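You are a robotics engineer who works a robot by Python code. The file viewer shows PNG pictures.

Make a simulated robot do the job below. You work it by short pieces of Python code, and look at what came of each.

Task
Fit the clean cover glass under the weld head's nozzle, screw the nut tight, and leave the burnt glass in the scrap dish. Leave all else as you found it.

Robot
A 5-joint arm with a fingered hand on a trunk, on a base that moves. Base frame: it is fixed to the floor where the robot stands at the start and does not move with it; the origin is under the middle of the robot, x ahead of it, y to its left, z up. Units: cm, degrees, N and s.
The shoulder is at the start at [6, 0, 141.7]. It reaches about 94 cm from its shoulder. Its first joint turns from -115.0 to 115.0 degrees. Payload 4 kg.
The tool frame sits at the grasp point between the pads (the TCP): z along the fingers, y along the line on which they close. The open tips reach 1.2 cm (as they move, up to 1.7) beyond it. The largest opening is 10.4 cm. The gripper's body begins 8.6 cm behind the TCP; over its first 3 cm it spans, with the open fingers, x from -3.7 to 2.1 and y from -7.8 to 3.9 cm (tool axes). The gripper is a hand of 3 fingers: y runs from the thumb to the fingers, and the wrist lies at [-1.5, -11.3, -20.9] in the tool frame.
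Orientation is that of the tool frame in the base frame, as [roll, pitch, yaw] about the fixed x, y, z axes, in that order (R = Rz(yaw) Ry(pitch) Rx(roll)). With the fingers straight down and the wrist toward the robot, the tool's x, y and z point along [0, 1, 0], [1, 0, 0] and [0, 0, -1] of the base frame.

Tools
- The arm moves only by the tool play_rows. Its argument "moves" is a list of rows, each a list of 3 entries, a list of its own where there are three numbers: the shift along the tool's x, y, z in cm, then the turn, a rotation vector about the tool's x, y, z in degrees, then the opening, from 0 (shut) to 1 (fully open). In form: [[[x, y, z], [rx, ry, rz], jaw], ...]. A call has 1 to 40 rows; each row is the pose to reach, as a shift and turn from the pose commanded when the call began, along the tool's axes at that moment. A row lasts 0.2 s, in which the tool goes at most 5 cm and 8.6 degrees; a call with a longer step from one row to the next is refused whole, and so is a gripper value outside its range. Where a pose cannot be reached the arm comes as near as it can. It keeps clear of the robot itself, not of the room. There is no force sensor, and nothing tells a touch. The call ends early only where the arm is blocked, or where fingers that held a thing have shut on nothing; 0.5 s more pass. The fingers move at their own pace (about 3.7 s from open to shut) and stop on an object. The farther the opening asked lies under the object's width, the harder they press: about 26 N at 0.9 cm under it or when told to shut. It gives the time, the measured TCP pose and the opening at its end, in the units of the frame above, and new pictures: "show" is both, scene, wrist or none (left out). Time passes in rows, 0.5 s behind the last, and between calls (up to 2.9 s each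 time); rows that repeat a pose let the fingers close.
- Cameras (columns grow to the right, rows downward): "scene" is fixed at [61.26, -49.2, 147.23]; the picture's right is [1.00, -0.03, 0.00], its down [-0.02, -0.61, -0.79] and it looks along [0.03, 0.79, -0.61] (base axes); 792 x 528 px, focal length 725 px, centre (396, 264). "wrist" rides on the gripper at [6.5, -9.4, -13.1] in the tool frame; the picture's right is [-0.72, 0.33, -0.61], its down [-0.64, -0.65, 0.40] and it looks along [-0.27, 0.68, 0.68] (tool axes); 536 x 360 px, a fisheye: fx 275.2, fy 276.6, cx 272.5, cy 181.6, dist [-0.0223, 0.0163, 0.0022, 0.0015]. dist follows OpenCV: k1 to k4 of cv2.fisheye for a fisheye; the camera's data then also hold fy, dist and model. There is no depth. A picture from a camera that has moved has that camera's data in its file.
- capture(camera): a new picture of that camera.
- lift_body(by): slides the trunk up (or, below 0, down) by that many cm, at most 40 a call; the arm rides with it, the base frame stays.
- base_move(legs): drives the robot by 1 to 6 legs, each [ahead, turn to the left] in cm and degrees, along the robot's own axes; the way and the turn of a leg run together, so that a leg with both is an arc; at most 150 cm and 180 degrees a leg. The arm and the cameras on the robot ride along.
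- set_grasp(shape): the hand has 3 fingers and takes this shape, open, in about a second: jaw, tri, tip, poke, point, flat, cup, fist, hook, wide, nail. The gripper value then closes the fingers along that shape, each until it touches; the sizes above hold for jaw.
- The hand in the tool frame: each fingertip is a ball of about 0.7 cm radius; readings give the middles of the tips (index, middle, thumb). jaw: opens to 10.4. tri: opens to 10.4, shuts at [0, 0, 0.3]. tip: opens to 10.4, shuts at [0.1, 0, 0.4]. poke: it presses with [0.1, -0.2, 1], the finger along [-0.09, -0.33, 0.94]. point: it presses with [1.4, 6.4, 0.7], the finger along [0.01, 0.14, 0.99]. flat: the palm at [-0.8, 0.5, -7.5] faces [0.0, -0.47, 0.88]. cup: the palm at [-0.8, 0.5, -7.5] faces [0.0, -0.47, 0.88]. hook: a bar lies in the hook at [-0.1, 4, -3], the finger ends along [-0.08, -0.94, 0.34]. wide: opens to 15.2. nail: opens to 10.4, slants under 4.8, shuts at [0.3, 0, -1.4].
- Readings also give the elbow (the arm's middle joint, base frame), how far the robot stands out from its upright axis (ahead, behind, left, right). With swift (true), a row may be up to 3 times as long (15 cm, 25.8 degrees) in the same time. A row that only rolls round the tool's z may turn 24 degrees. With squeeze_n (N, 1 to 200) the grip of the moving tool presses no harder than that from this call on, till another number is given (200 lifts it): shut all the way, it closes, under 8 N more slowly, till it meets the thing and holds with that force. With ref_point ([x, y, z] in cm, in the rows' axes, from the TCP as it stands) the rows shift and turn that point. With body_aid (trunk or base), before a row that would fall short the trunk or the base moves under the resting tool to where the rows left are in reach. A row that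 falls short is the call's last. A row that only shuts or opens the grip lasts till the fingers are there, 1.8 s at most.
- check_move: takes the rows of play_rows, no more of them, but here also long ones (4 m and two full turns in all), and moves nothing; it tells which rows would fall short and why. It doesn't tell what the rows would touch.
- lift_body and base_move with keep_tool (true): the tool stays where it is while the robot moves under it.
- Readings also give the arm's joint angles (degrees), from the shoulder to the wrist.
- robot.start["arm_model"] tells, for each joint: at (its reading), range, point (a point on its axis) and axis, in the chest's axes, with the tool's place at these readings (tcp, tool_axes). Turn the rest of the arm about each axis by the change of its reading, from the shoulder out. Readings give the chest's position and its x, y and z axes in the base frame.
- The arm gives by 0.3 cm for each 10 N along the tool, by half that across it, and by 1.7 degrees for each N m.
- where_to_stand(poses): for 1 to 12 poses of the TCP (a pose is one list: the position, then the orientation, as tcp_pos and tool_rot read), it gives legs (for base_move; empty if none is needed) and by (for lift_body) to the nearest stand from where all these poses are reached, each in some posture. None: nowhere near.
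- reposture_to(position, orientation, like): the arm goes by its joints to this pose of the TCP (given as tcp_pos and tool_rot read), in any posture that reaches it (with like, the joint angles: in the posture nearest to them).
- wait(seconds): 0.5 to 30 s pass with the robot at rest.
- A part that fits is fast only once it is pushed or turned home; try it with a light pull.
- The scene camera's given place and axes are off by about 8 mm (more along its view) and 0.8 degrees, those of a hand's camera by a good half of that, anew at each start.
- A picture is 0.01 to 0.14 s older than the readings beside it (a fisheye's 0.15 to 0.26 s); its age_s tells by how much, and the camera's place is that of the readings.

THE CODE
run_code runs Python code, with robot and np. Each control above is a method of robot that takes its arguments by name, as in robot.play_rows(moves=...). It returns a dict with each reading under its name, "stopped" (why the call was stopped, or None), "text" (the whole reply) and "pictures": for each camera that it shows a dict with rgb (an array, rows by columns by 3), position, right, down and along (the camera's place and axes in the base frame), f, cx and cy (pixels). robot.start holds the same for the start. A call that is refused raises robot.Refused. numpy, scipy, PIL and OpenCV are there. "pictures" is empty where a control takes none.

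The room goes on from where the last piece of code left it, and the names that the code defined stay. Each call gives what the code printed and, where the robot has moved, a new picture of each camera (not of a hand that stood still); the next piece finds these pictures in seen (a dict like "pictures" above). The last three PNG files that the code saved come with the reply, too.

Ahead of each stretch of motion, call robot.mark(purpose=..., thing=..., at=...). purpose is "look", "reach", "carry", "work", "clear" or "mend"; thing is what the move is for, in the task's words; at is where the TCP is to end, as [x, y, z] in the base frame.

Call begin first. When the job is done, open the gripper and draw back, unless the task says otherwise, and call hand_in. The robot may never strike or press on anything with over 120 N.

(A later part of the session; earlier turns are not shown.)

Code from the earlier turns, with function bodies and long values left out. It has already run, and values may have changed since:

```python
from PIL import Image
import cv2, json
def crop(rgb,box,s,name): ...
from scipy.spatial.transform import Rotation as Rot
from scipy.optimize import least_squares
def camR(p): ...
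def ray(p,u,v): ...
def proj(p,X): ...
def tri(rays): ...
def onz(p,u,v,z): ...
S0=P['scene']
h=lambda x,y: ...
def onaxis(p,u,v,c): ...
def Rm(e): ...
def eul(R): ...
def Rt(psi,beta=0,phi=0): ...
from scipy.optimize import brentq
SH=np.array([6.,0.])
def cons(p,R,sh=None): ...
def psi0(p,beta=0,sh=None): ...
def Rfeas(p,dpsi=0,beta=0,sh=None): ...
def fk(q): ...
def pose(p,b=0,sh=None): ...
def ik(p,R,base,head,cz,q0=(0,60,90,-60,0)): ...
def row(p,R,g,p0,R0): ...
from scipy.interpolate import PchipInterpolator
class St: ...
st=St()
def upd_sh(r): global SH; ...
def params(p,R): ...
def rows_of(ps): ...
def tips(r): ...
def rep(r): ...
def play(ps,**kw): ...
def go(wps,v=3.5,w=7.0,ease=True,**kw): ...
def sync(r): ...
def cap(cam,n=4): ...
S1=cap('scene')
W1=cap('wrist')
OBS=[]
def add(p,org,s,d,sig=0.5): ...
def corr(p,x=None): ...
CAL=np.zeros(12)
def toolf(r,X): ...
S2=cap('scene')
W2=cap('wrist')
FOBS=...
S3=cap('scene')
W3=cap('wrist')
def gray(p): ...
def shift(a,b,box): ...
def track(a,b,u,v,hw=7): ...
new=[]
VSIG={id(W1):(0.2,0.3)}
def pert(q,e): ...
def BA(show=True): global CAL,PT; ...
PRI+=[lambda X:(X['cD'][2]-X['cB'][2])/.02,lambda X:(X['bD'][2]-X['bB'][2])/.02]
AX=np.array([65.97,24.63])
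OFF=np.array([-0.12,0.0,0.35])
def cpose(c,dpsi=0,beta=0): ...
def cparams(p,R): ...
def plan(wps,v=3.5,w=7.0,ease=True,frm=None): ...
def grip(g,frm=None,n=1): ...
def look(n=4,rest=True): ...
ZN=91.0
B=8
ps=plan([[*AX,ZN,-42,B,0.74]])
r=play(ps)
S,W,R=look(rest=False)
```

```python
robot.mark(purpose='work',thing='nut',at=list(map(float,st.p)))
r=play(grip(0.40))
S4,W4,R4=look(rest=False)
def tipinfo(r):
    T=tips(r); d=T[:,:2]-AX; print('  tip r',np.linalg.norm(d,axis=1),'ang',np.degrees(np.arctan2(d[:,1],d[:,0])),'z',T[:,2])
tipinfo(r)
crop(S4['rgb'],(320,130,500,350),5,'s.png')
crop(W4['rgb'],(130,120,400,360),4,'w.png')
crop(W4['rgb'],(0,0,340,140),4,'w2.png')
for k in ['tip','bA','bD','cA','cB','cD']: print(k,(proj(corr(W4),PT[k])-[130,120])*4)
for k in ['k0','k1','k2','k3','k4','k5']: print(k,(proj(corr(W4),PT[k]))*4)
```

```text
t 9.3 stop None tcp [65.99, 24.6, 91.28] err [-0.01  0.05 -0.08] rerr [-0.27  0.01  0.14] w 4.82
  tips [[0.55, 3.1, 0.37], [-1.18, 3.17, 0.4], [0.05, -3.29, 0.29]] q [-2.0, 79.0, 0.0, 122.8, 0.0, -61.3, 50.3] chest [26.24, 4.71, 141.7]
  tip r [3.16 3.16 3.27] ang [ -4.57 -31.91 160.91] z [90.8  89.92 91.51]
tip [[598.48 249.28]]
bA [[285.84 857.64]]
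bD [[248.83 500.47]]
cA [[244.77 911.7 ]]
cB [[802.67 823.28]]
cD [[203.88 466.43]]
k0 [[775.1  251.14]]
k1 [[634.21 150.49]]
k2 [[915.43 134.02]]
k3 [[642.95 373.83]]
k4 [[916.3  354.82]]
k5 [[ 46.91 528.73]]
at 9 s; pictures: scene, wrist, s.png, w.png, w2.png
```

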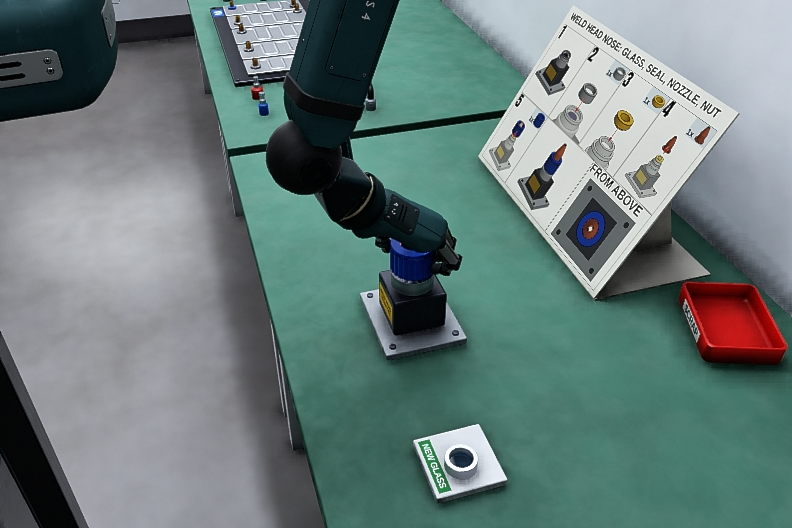

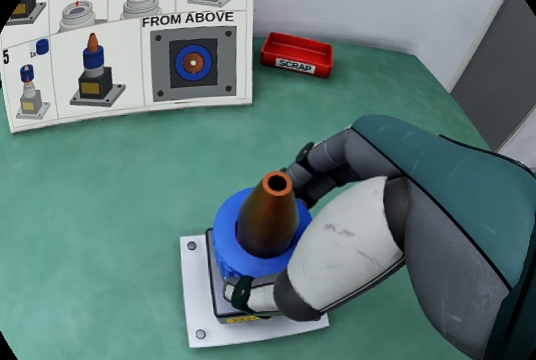

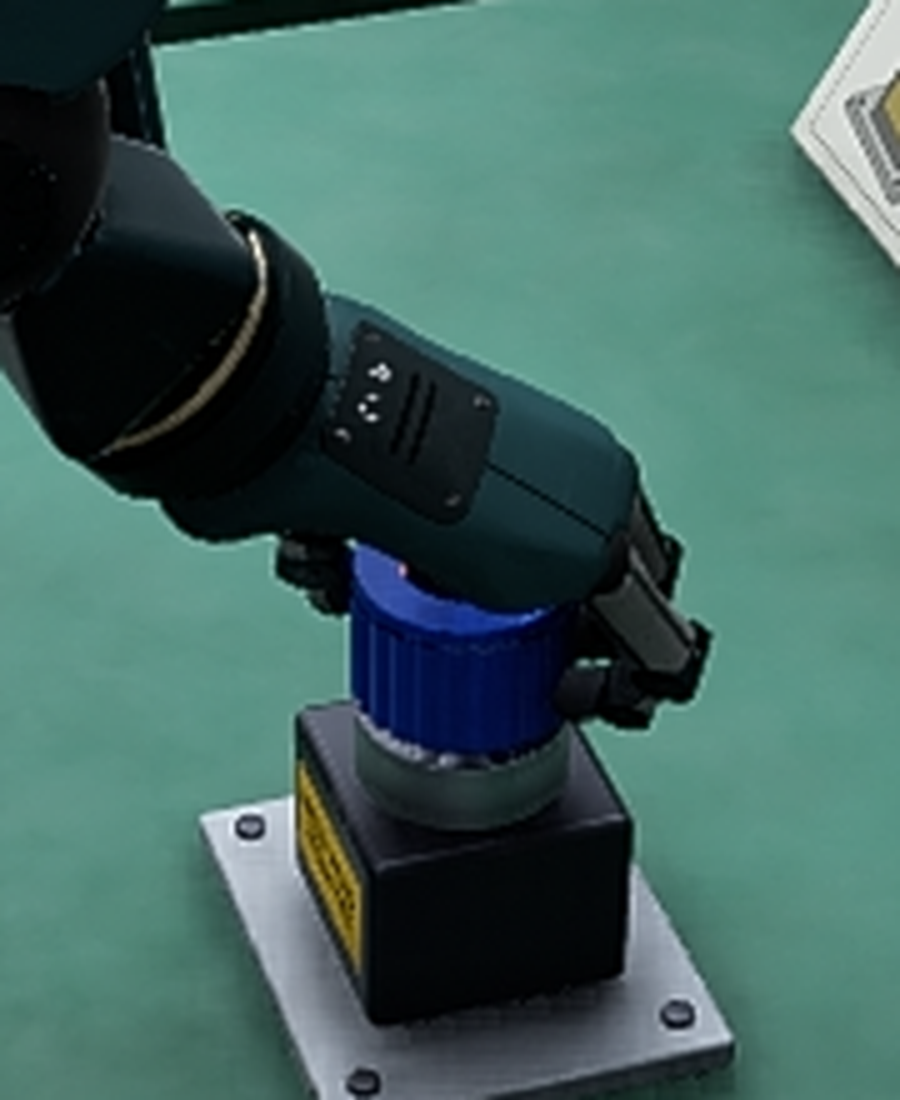

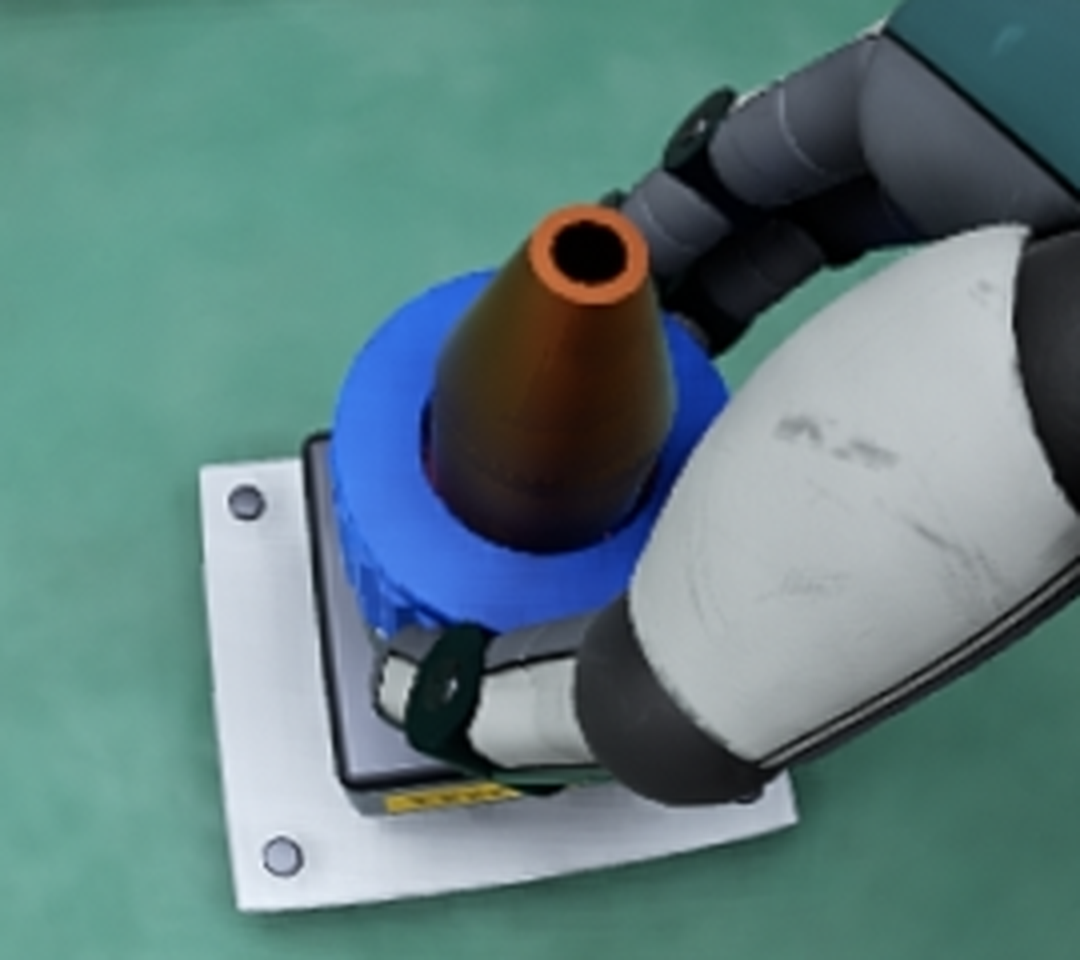

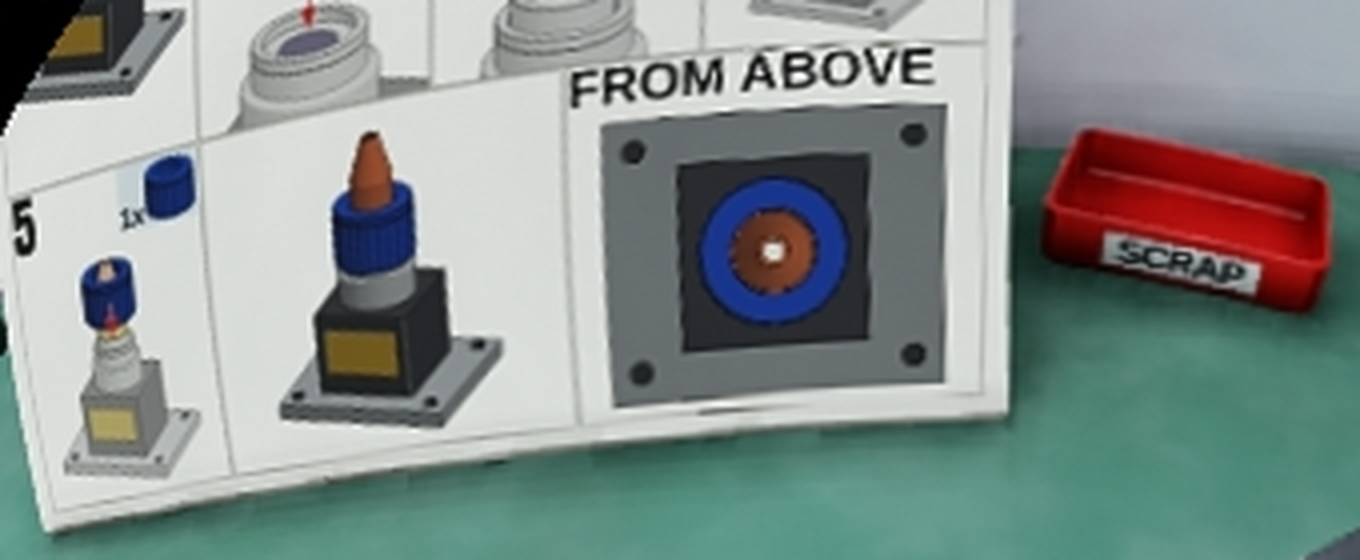

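```python
add(W4,(130,120),4,dict(tip=(589,253),bA=(283,857),bD=(246,501),cA=(238,913),cB=(798,824),cD=(199,467)))
add(W4,(0,0),4,dict(k0=(773,251),k1=(633,151),k2=(913,134),k3=(641,374),k4=(914,354),k5=(47,531)))
a=grip(0.28); b=plan([[*AX,ZN+0.05,42,B,0.28]],frm=a[-1])
robot.mark(purpose='work',thing='nut',at=list(map(float,b[-1][0])))
r=play(a+b);tipinfo(r)
S5,W5,R5=look(rest=False)
crop(S5['rgb'],(320,130,500,350),5,'s.png')
crop(W5['rgb'],(130,120,400,360),4,'w.png')
```

```text
t 13.5 stop None tcp [65.66, 24.97, 91.44] err [-0.07  0.2   0.14] rerr [ 0.27  0.1  -0.  ] w 4.28
  tips [[0.58, 3.04, 0.31], [-1.05, 2.99, 0.54], [0.08, -3.44, 0.3]] q [-10.7, 75.1, 0.0, 122.7, 0.0, -56.5, -48.0] chest [26.24, 4.62, 141.71]
  tip r [3.23 3.25 3.27] ang [  81.7    54.09 -118.38] z [90.49 91.05 91.61]
at 13 s; pictures: scene, wrist, s.png, w.png
```

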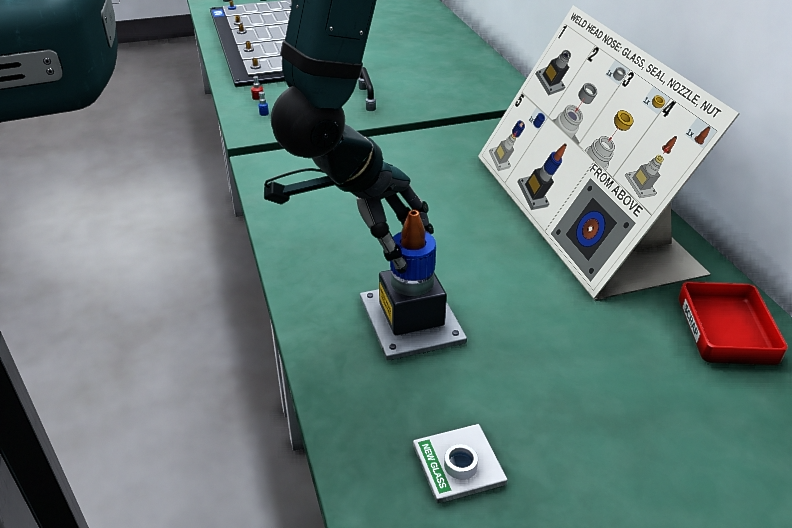

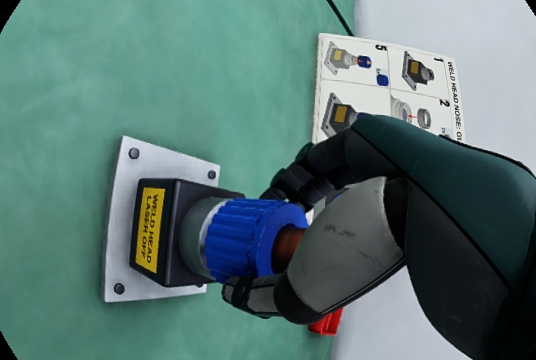

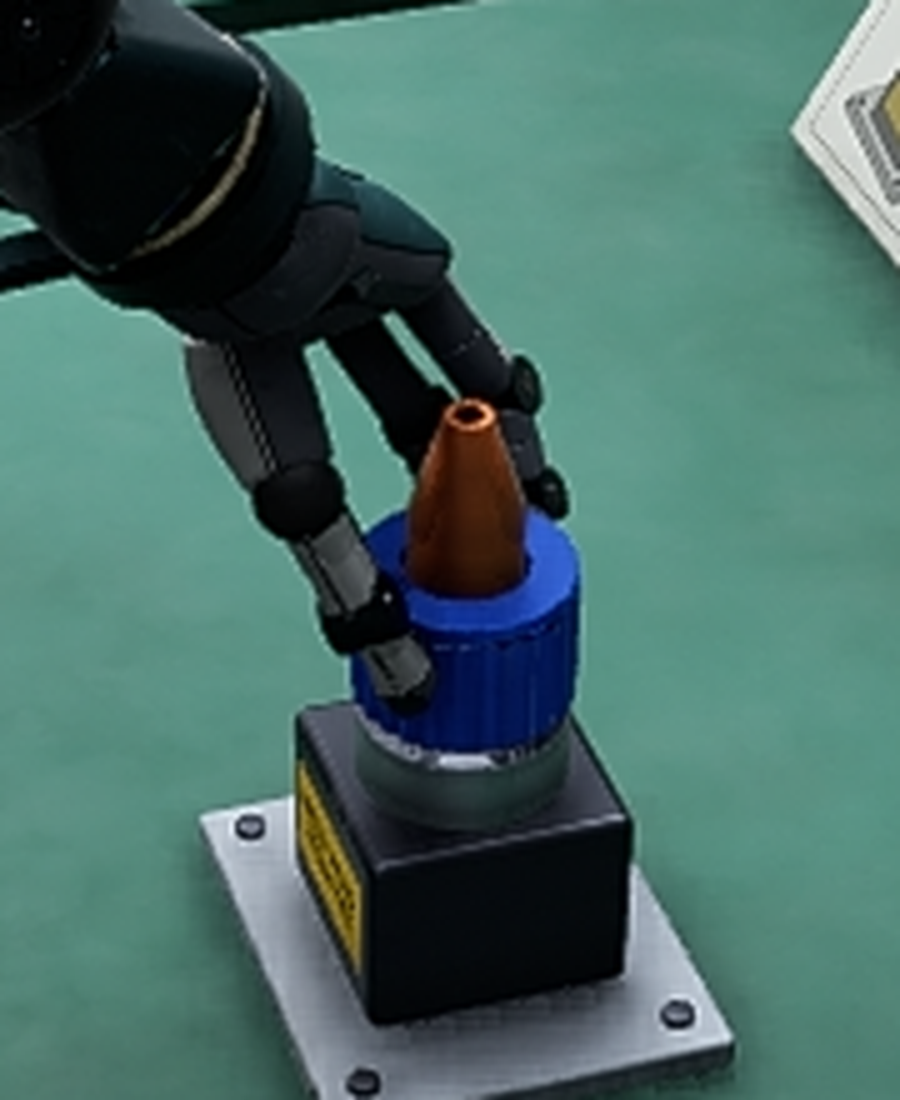

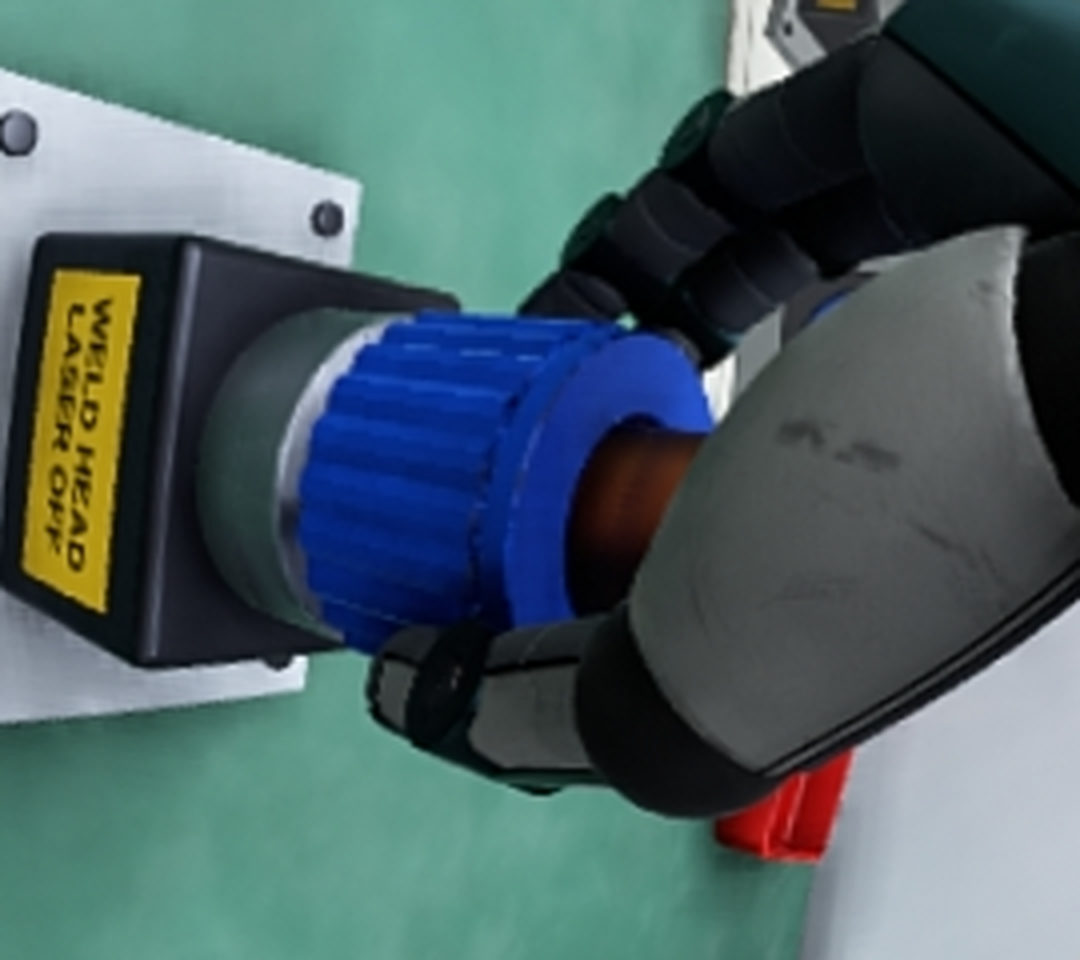

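```python
def nut_edges(S):
    im=np.asarray(S['rgb']).astype(float); Y=gray(S)
    # bottom edge (blue to bright chamfer) and far top edge (green to blue)
    c=im[...,2]-im[...,1]
    out=[]
    for (u0,u1,v0,v1) in [(425,432,226,246),(408,424,274,290)]:
        pr=c[v0:v1,u0:u1].mean(1); a,b=pr[:2].mean(),pr[-2:].mean(); out.append(v0+((pr-b)/(a-b)).sum())
    pr=c[240:250,430:444].mean(0); a,b=pr[:2].mean(),pr[-2:].mean(); out.append(430+((pr-b)/(a-b)).sum())
    return np.array(out)
for S_ in (S0,S1,S3,S5): print(nut_edges(S_))
print(proj(corr(S1),[[*AX,92],[*AX,93]]))
def side(ims,box,s,name):
    o=[np.array(Image.fromarray(np.asarray(p['rgb']).astype(np.uint8)).crop(box).resize(((box[2]-box[0])*s,(box[3]-box[1])*s),Image.LANCZOS)) for p in ims]
    Image.fromarray(np.hstack(o)).save(name)
side([S3,S5],(380,205,446,300),10,'s.png')
```

```text
[233.7  280.87 435.63]
[233.59 280.98 435.63]
[233.22 280.91 435.41]
[233.34 280.72 435.57]
[[412.85 248.18]
 [412.99 241.74]]
at 13 s; pictures: s.png
```

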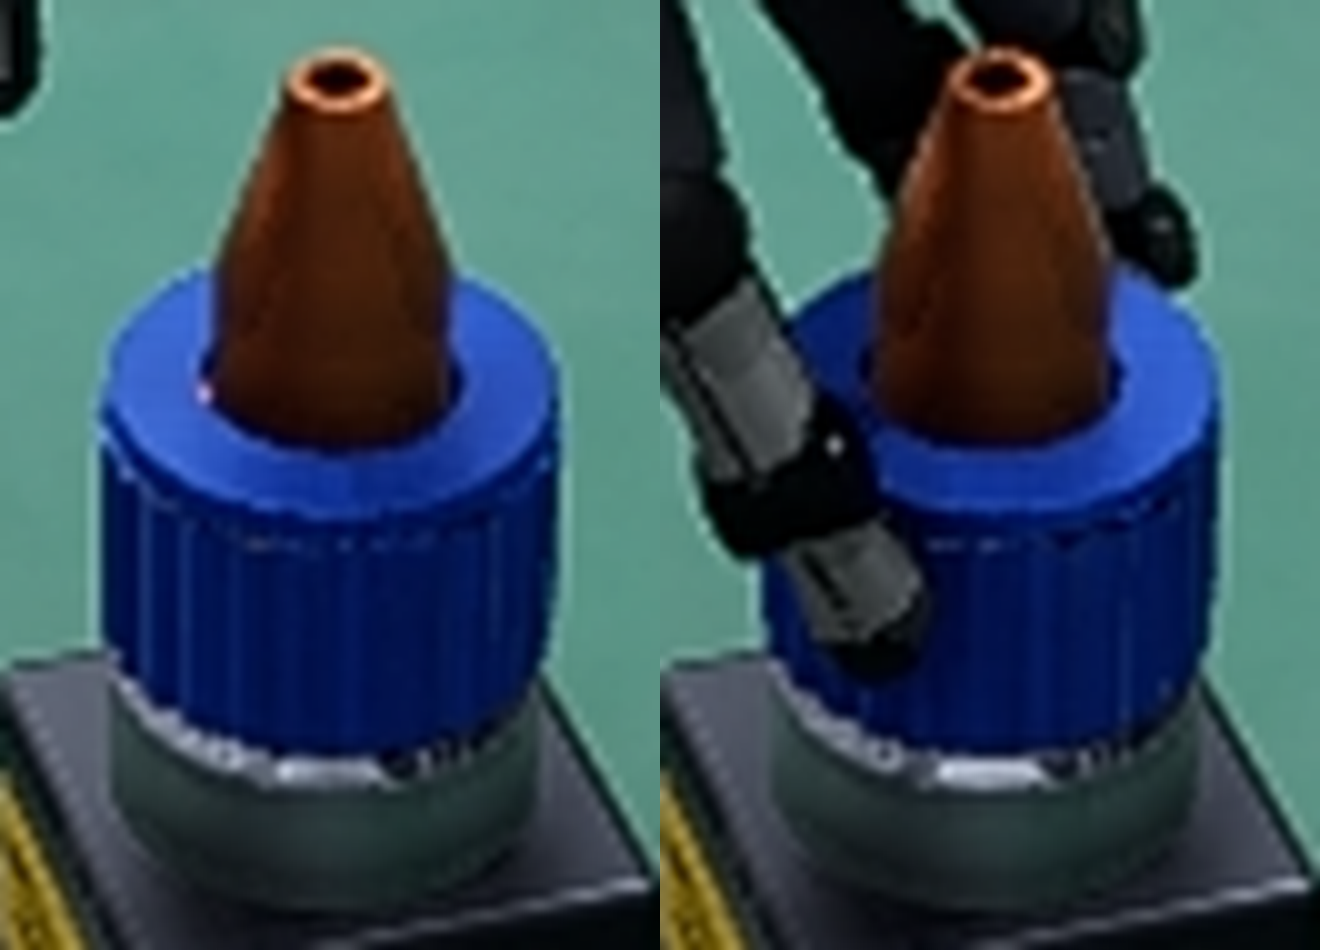

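```python
A0=42
def stroke(z0,z1,sgn=1,gs=0.26,a0=None,a1=None,b0=B,b1=B):
    a0=-sgn*A0 if a0 is None else a0; a1=sgn*A0 if a1 is None else a1
    a=grip(0.70); b=plan([[*AX,z0,a0,b0,0.70]],frm=a[-1],w=8.2,ease=False); c=grip(gs,frm=b[-1]); d=plan([[*AX,z1,a1,b1,gs]],frm=c[-1])
    robot.mark(purpose='work',thing='nut',at=list(map(float,d[-1][0])))
    r=play(a+b+c+d);tipinfo(r); return r
stroke(ZN+0.05,ZN+0.12)
S6,W6,R6=look(rest=False);print(nut_edges(S6))
side([S3,S6],(380,205,446,300),10,'s.png')
side([W5,W6],(170,180,310,300),6,'w.png')
```

```text
t 22.9 stop None tcp [65.85, 25.05, 91.58] err [0.12 0.28 0.21] rerr [ 0.34  0.29 -0.3 ] w 4.32
  tips [[0.46, 3.16, 0.44], [-1.07, 2.97, 0.38], [0.0, -3.36, 0.34]] q [-10.6, 74.8, 0.0, 122.8, 0.0, -56.2, -47.8] chest [26.16, 4.55, 141.81]
  tip r [3.42 3.41 3.03] ang [  75.37   52.97 -114.74] z [90.55 91.34 91.74]
[233.24 280.69 435.65]
at 23 s; pictures: scene, wrist, s.png, w.png
```

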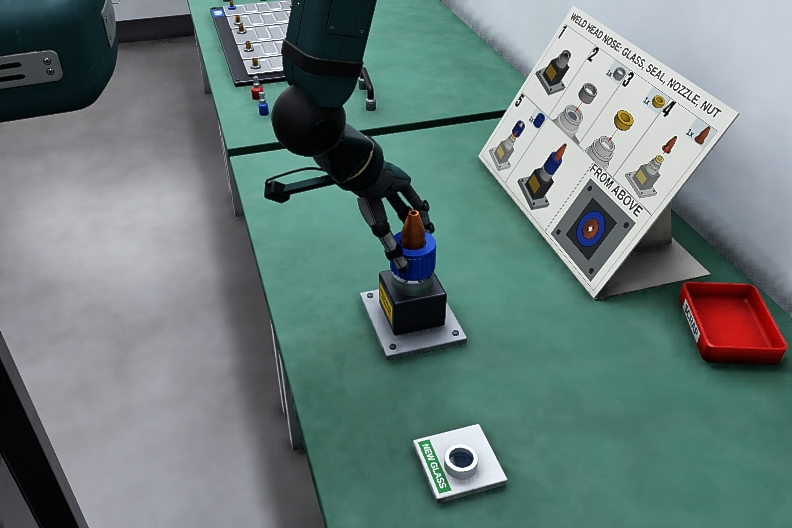

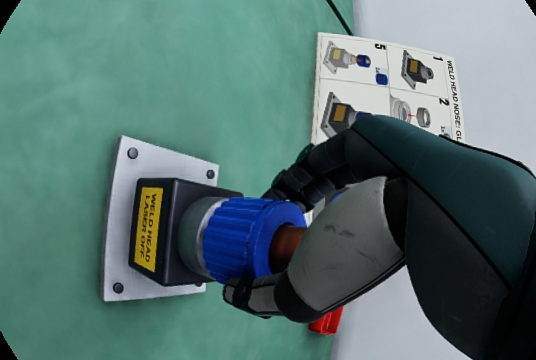

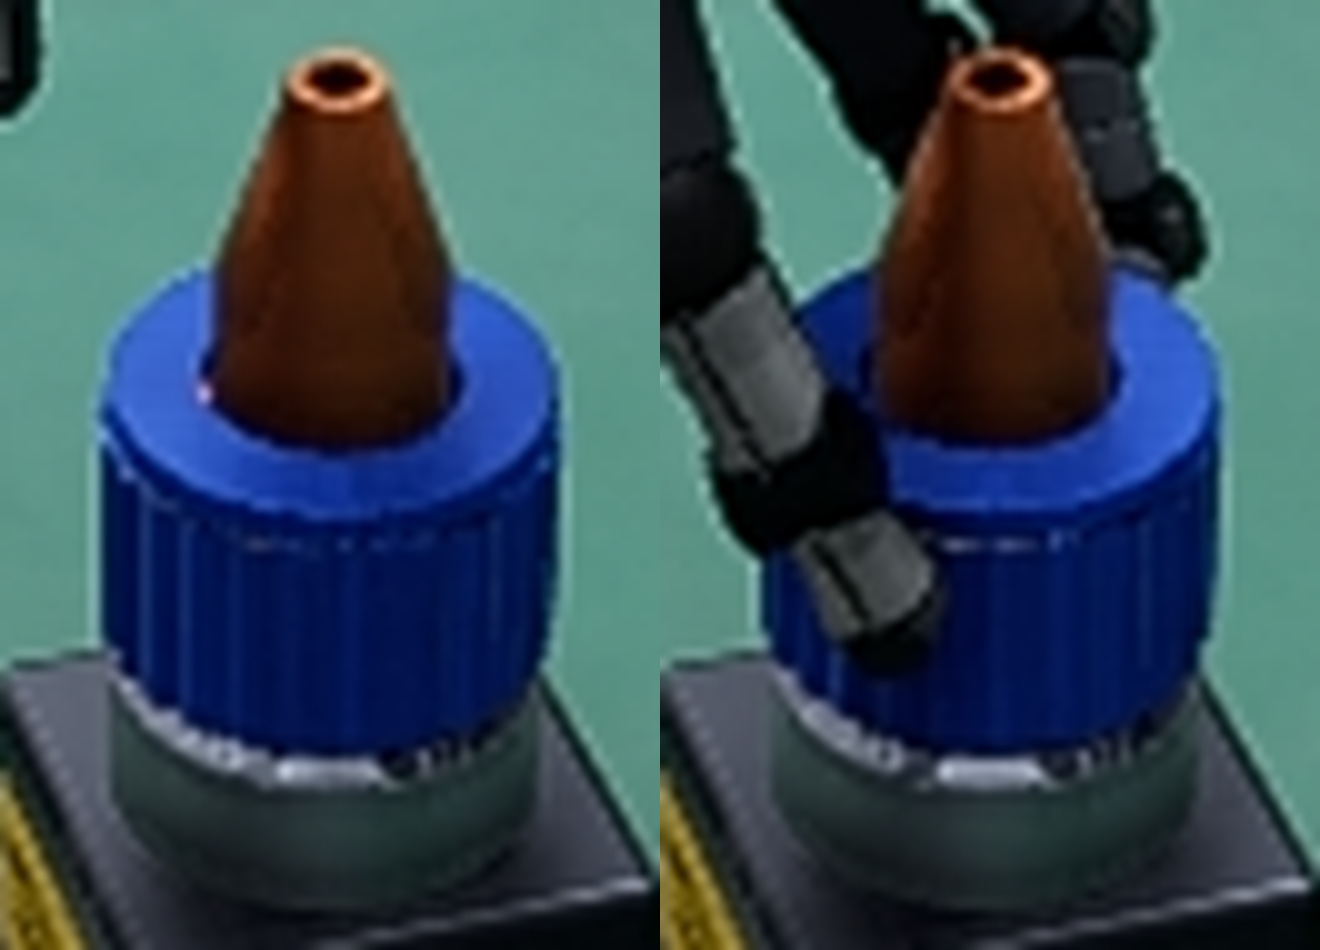

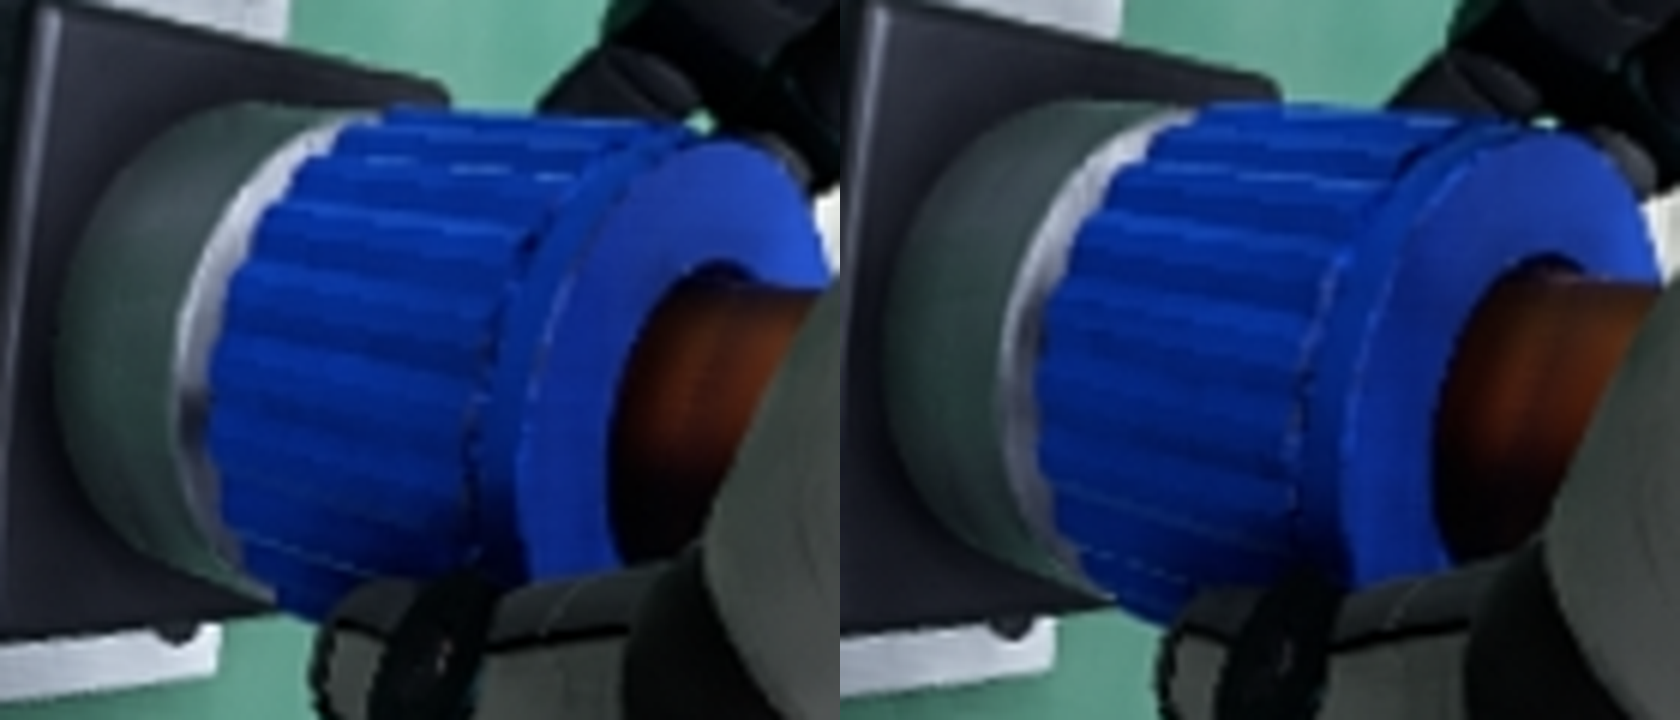

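```python
from scipy.ndimage import map_coordinates, gaussian_filter
def samp(p,X):
    uv=proj(p,X.reshape(-1,3))-0.5; im=np.asarray(p['rgb']).astype(float)
    return np.stack([map_coordinates(im[...,c],[uv[:,1],uv[:,0]],order=3,mode='nearest') for c in range(3)],-1).reshape(*X.shape[:-1],3)
def unwrap(p,r,a0,a1,z0,z1,c=None,da=0.25,dz=0.025):
    c=AX if c is None else c
    A,Z=np.meshgrid(np.radians(np.arange(a0,a1,da)),np.arange(z1,z0,-dz))
    return samp(p,np.stack([c[0]+r*np.cos(A),c[1]+r*np.sin(A),Z],-1))
def save(a,n): Image.fromarray(np.clip(a,0,255).astype(np.uint8)).save(n)
S6b,W6b,R6b=look();tipinfo(R6b)
save(np.vstack([unwrap(corr(w),2.8,100,260,87.5,93.3,da=0.15)*1.3 for w in (W3,W4,W5,W6b)]),'u.png')
save(np.vstack([unwrap(corr(w),2.8,190,350,87.5,93.3,da=0.15)*1.8 for w in (S3,S4,S5,S6b)]),'u2.png')
```

```text
t 23.4 stop None tcp [65.86, 25.04, 91.59] err [0.13 0.27 0.22] rerr [ 0.34  0.29 -0.3 ] w 4.32
  tips [[0.46, 3.16, 0.44], [-1.07, 2.97, 0.38], [0.0, -3.36, 0.34]] q [-10.6, 74.7, 0.0, 122.8, 0.0, -56.1, -47.8] chest [26.16, 4.53, 141.81]
  tip r [3.42 3.41 3.04] ang [  75.17   52.73 -114.49] z [90.56 91.35 91.75]
at 23 s; pictures: scene, wrist, u.png, u2.png
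```

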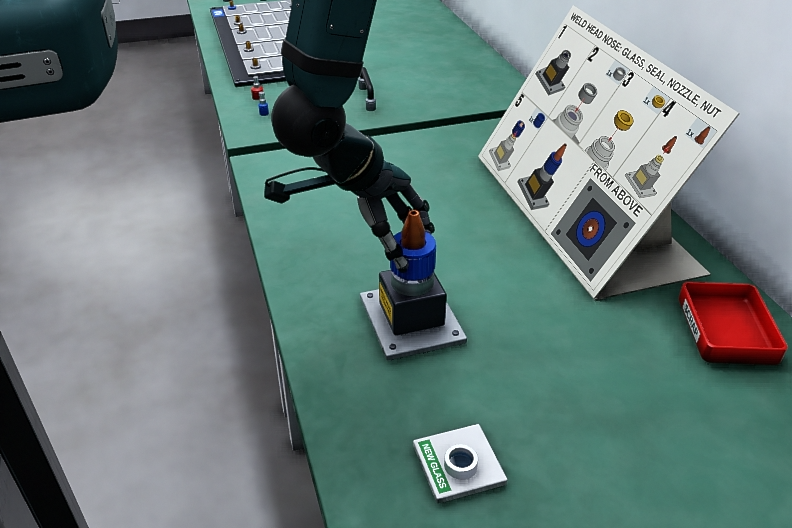

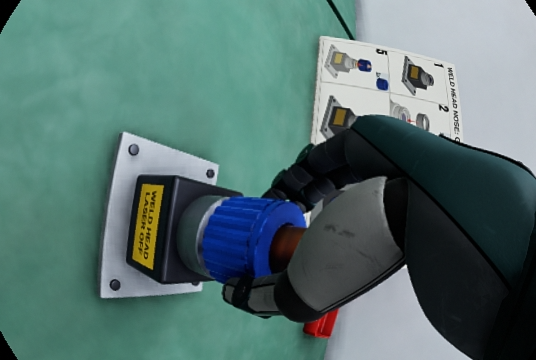

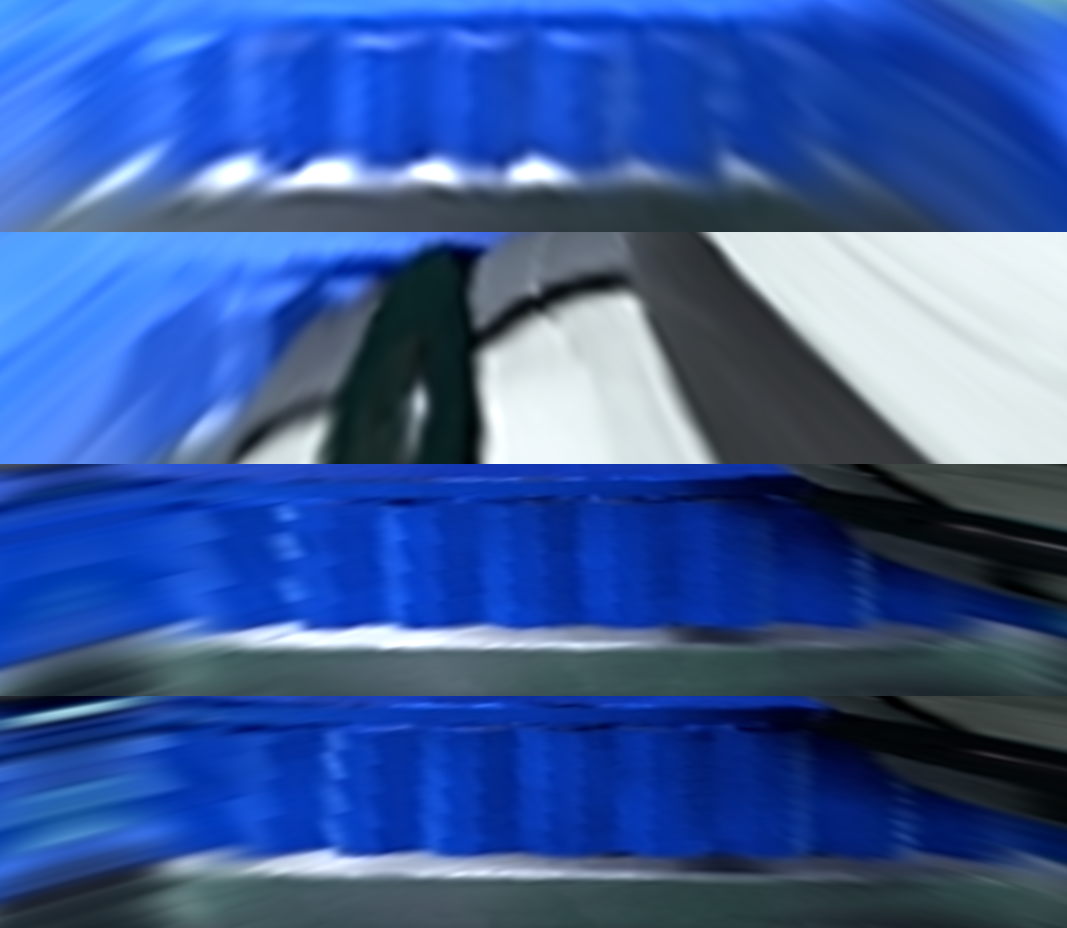

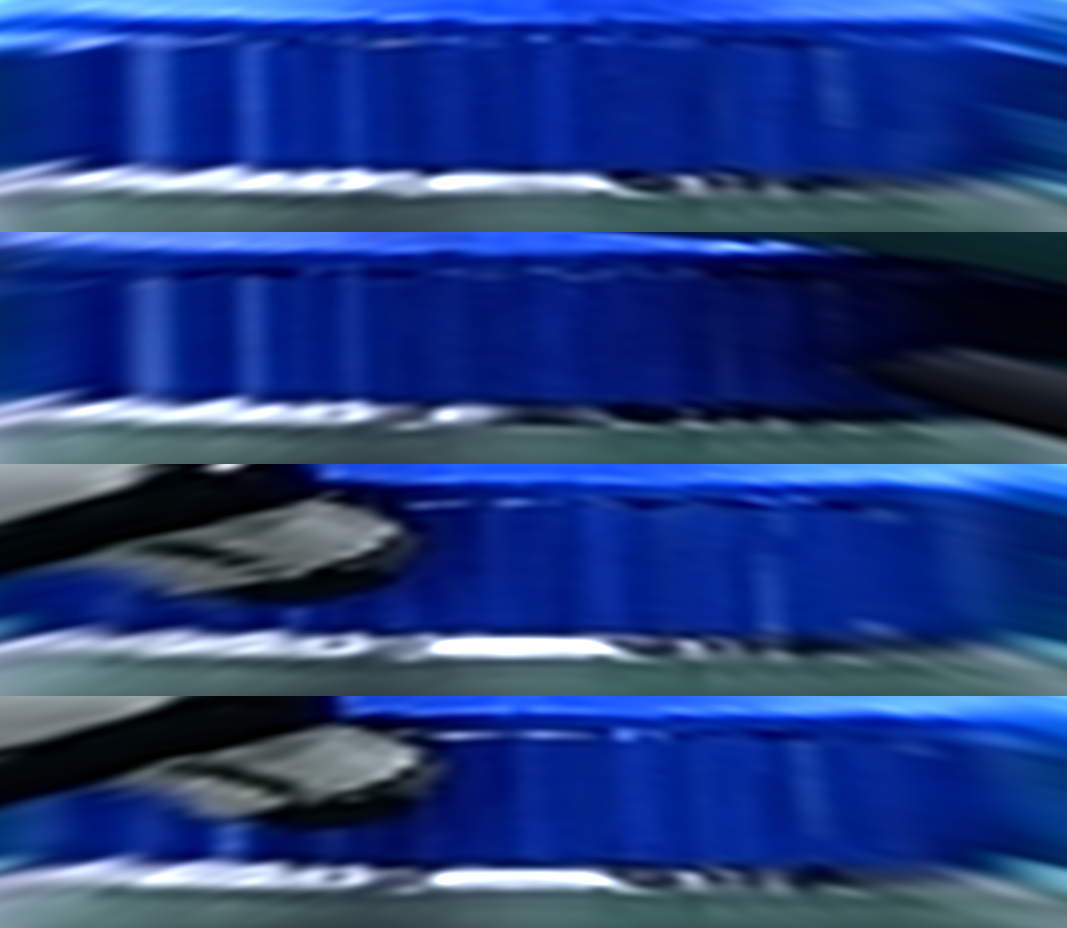

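```python
def nutz(S,a0=268,a1=320):
    U=unwrap(corr(S),2.72,a0,a1,92.45,93.6,dz=0.01)[...,2].mean(1); g=-np.gradient(gaussian_filter(U,3)); i=np.argmax(g)
    U2=unwrap(corr(S),2.8,255,280,88.6,90,dz=0.01)[...,0].mean(1); g2=np.gradient(gaussian_filter(U2,3)); j=np.argmax(g2)
    return round(93.6-i*0.01,2),round(90-j*.01,2)
print([nutz(s) for s in (S0,S1,S3,S5,S6b)])
def swing(z0,a0,b0=B):
    a=grip(0.70); b=plan([[*AX,z0,a0,b0,0.70]],frm=a[-1],w=8.2,ease=False)
    robot.mark(purpose='work',thing='nut',at=list(map(float,b[-1][0]))); return play(a+b)
def turn(z1,a1,b1=B,gs=0.26,**kw):
    c=grip(gs); d=plan([[*AX,z1,a1,b1,gs]],frm=c[-1])
    robot.mark(purpose='work',thing='nut',at=list(map(float,d[-1][0]))); r=play(c+d,**kw);tipinfo(r);return r
swing(ZN+0.05,-42);turn(ZN+0.2,42)
S7,W7,R7=look();print(nutz(S7))
side([S3,S7],(380,205,446,300),10,'s.png')
save(np.vstack([unwrap(corr(w),2.8,100,260,87.5,93.3,da=0.15)*1.3 for w in (W5,W6b,W7)]),'u.png')
```

```text
[(np.float64(92.71), np.float64(88.95)), (np.float64(92.72), np.float64(88.95)), (np.float64(92.7), np.float64(88.95)), (np.float64(92.74), np.float64(88.96)), (np.float64(92.77), np.float64(88.95))]
t 27.9 stop None tcp [66.12, 24.5, 91.38] err [ 0.12 -0.05 -0.03] rerr [-0.18 -0.02  0.04] w 7.23
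  tips [[0.58, 4.31, 0.43], [-1.06, 4.44, 0.41], [-0.01, -4.55, 0.32]] q [-2.0, 79.0, 0.0, 122.8, 0.0, -61.5, 50.4] chest [26.27, 4.67, 141.69]
t 32.7 stop None tcp [65.5, 24.97, 91.52] err [-0.23  0.2   0.07] rerr [ 0.42  0.26 -0.36] w 4.34
  tips [[0.46, 3.1, 0.44], [-1.16, 3.16, 0.42], [0.1, -3.17, 0.29]] q [-10.7, 74.9, 0.0, 123.0, 0.0, -56.5, -47.7] chest [26.25, 4.62, 141.69]
  tip r [3.22 3.35 3.09] ang [  81.15   56.05 -122.28] z [90.51 91.26 91.64]
t 33.2 stop None tcp [65.5, 24.98, 91.52] err [-0.23  0.21  0.07] rerr [ 0.42  0.26 -0.36] w 4.35
  tips [[0.46, 3.1, 0.44], [-1.16, 3.16, 0.42], [0.1, -3.17, 0.29]] q [-10.7, 74.9, 0.0, 123.0, 0.0, -56.5, -47.7] chest [26.17, 4.67, 141.79]
(np.float64(92.81), np.float64(88.96))
at 33 s; pictures: scene, wrist, s.png, u.png
```

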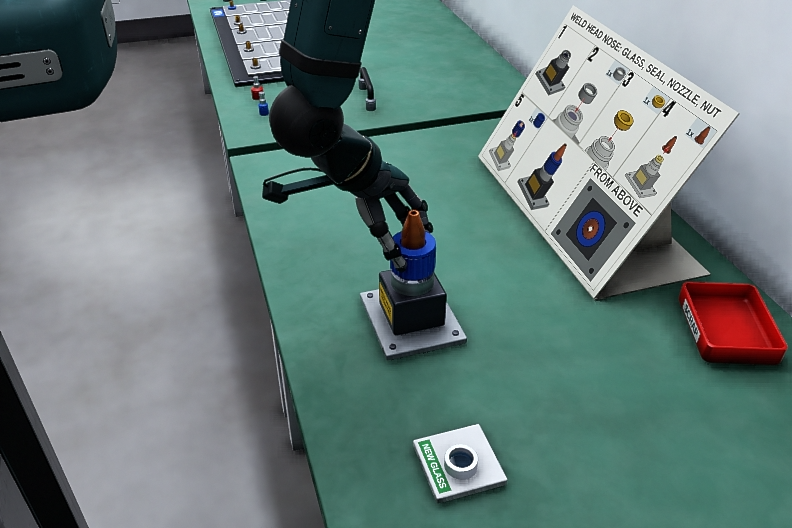

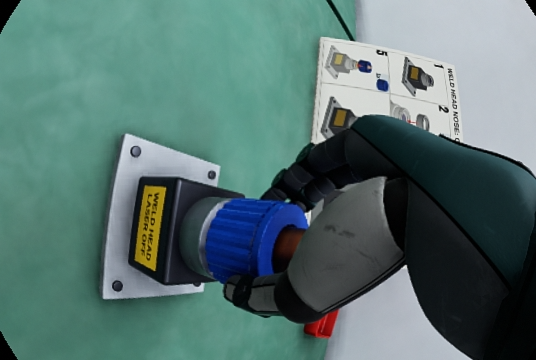

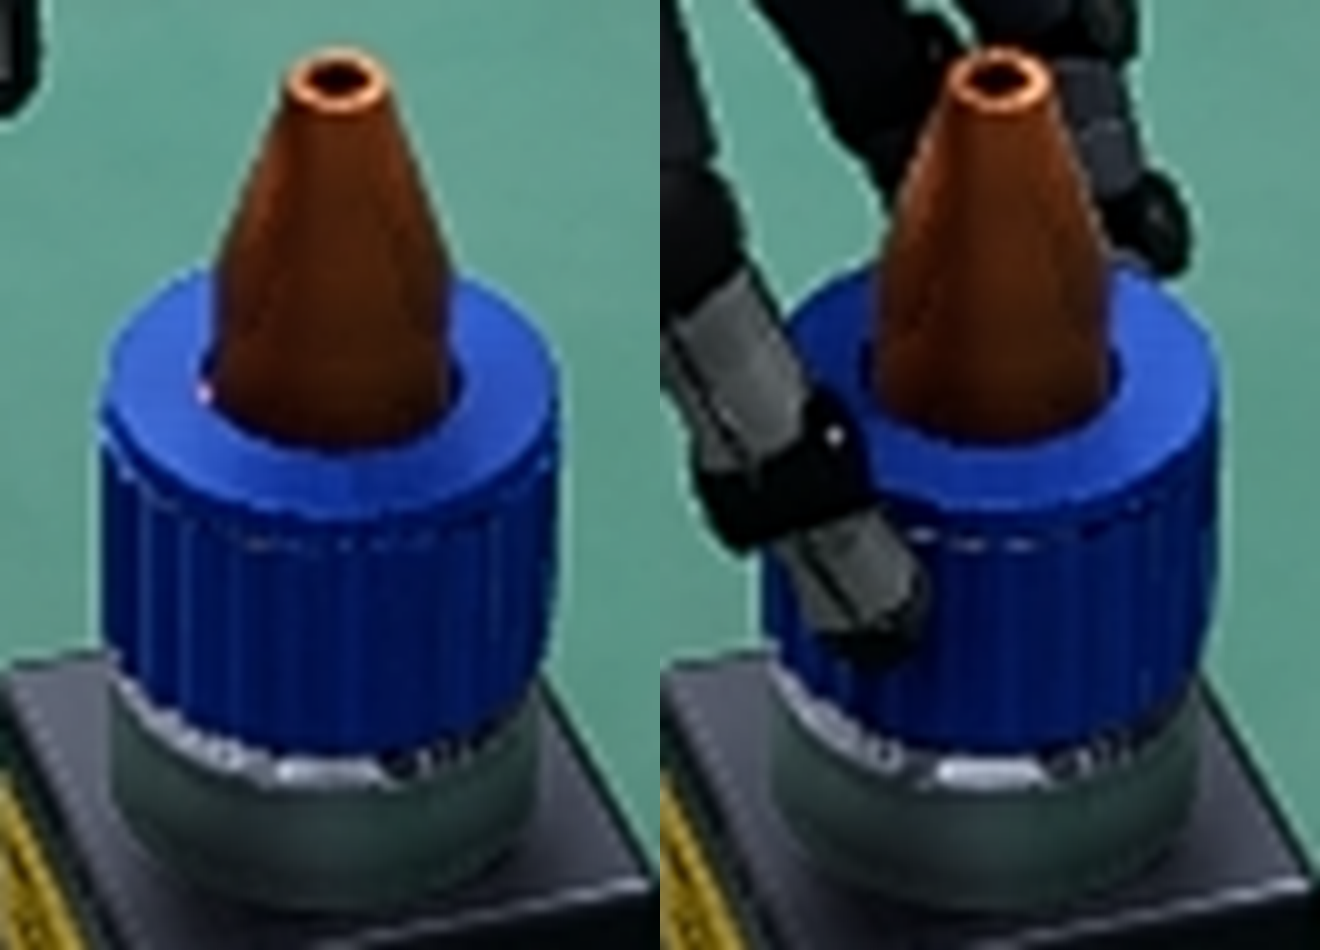

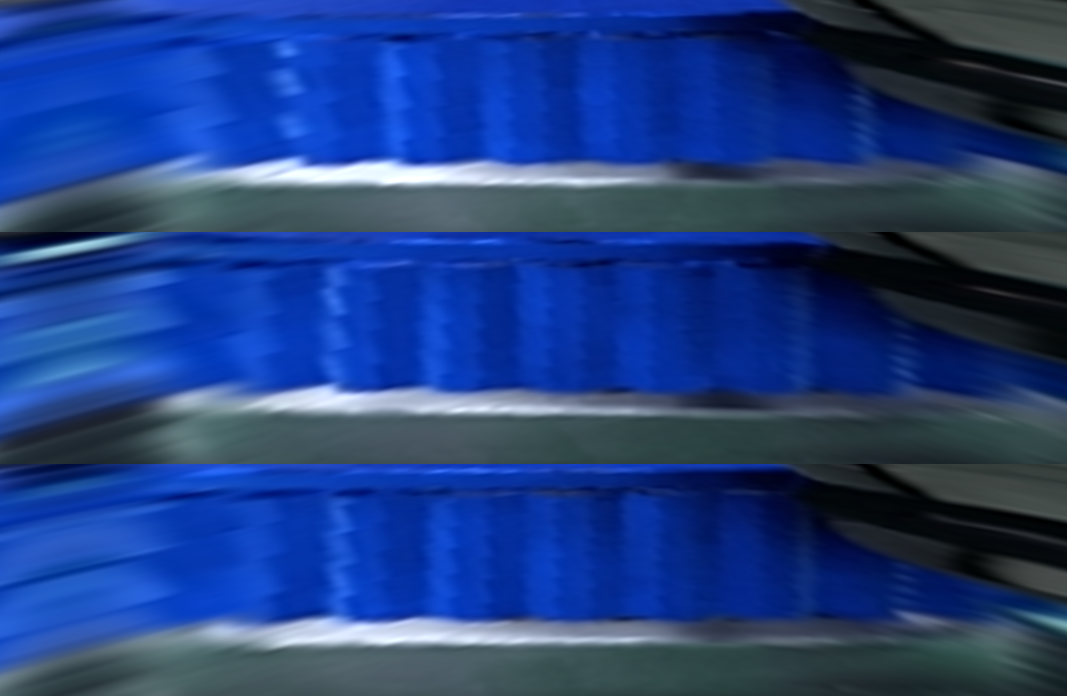

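```python
swing(ZN+0.05,-42);turn(ZN+0.3,42)
S8,W8,R8=look(rest=False);print(nutz(S8))
side([S7,S8],(380,205,446,300),10,'s.png')
side([W7,W8],(170,180,310,300),6,'w.png')
```

```text
t 37.7 stop None tcp [66.04, 24.57, 91.45] err [0.04 0.02 0.04] rerr [-0.02  0.1  -0.06] w 7.26
  tips [[0.62, 4.32, 0.38], [-1.1, 4.38, 0.4], [0.03, -4.49, 0.25]] q [-2.1, 78.8, 0.0, 123.0, 0.0, -61.2, 50.6] chest [26.23, 4.66, 141.69]
t 42.5 stop None tcp [65.72, 24.94, 91.53] err [-0.01  0.17 -0.02] rerr [ 0.27  0.1  -0.1 ] w 4.26
  tips [[0.63, 3.02, 0.36], [-1.2, 3.0, 0.38], [0.23, -3.33, 0.3]] q [-10.7, 74.7, 0.0, 123.1, 0.0, -56.7, -48.0] chest [26.26, 4.47, 141.7]
  tip r [3.19 3.32 3.19] ang [  80.95   52.04 -119.84] z [90.51 91.35 91.61]
(np.float64(92.83), np.float64(88.96))
at 42 s; pictures: scene, wrist, s.png, w.png
```

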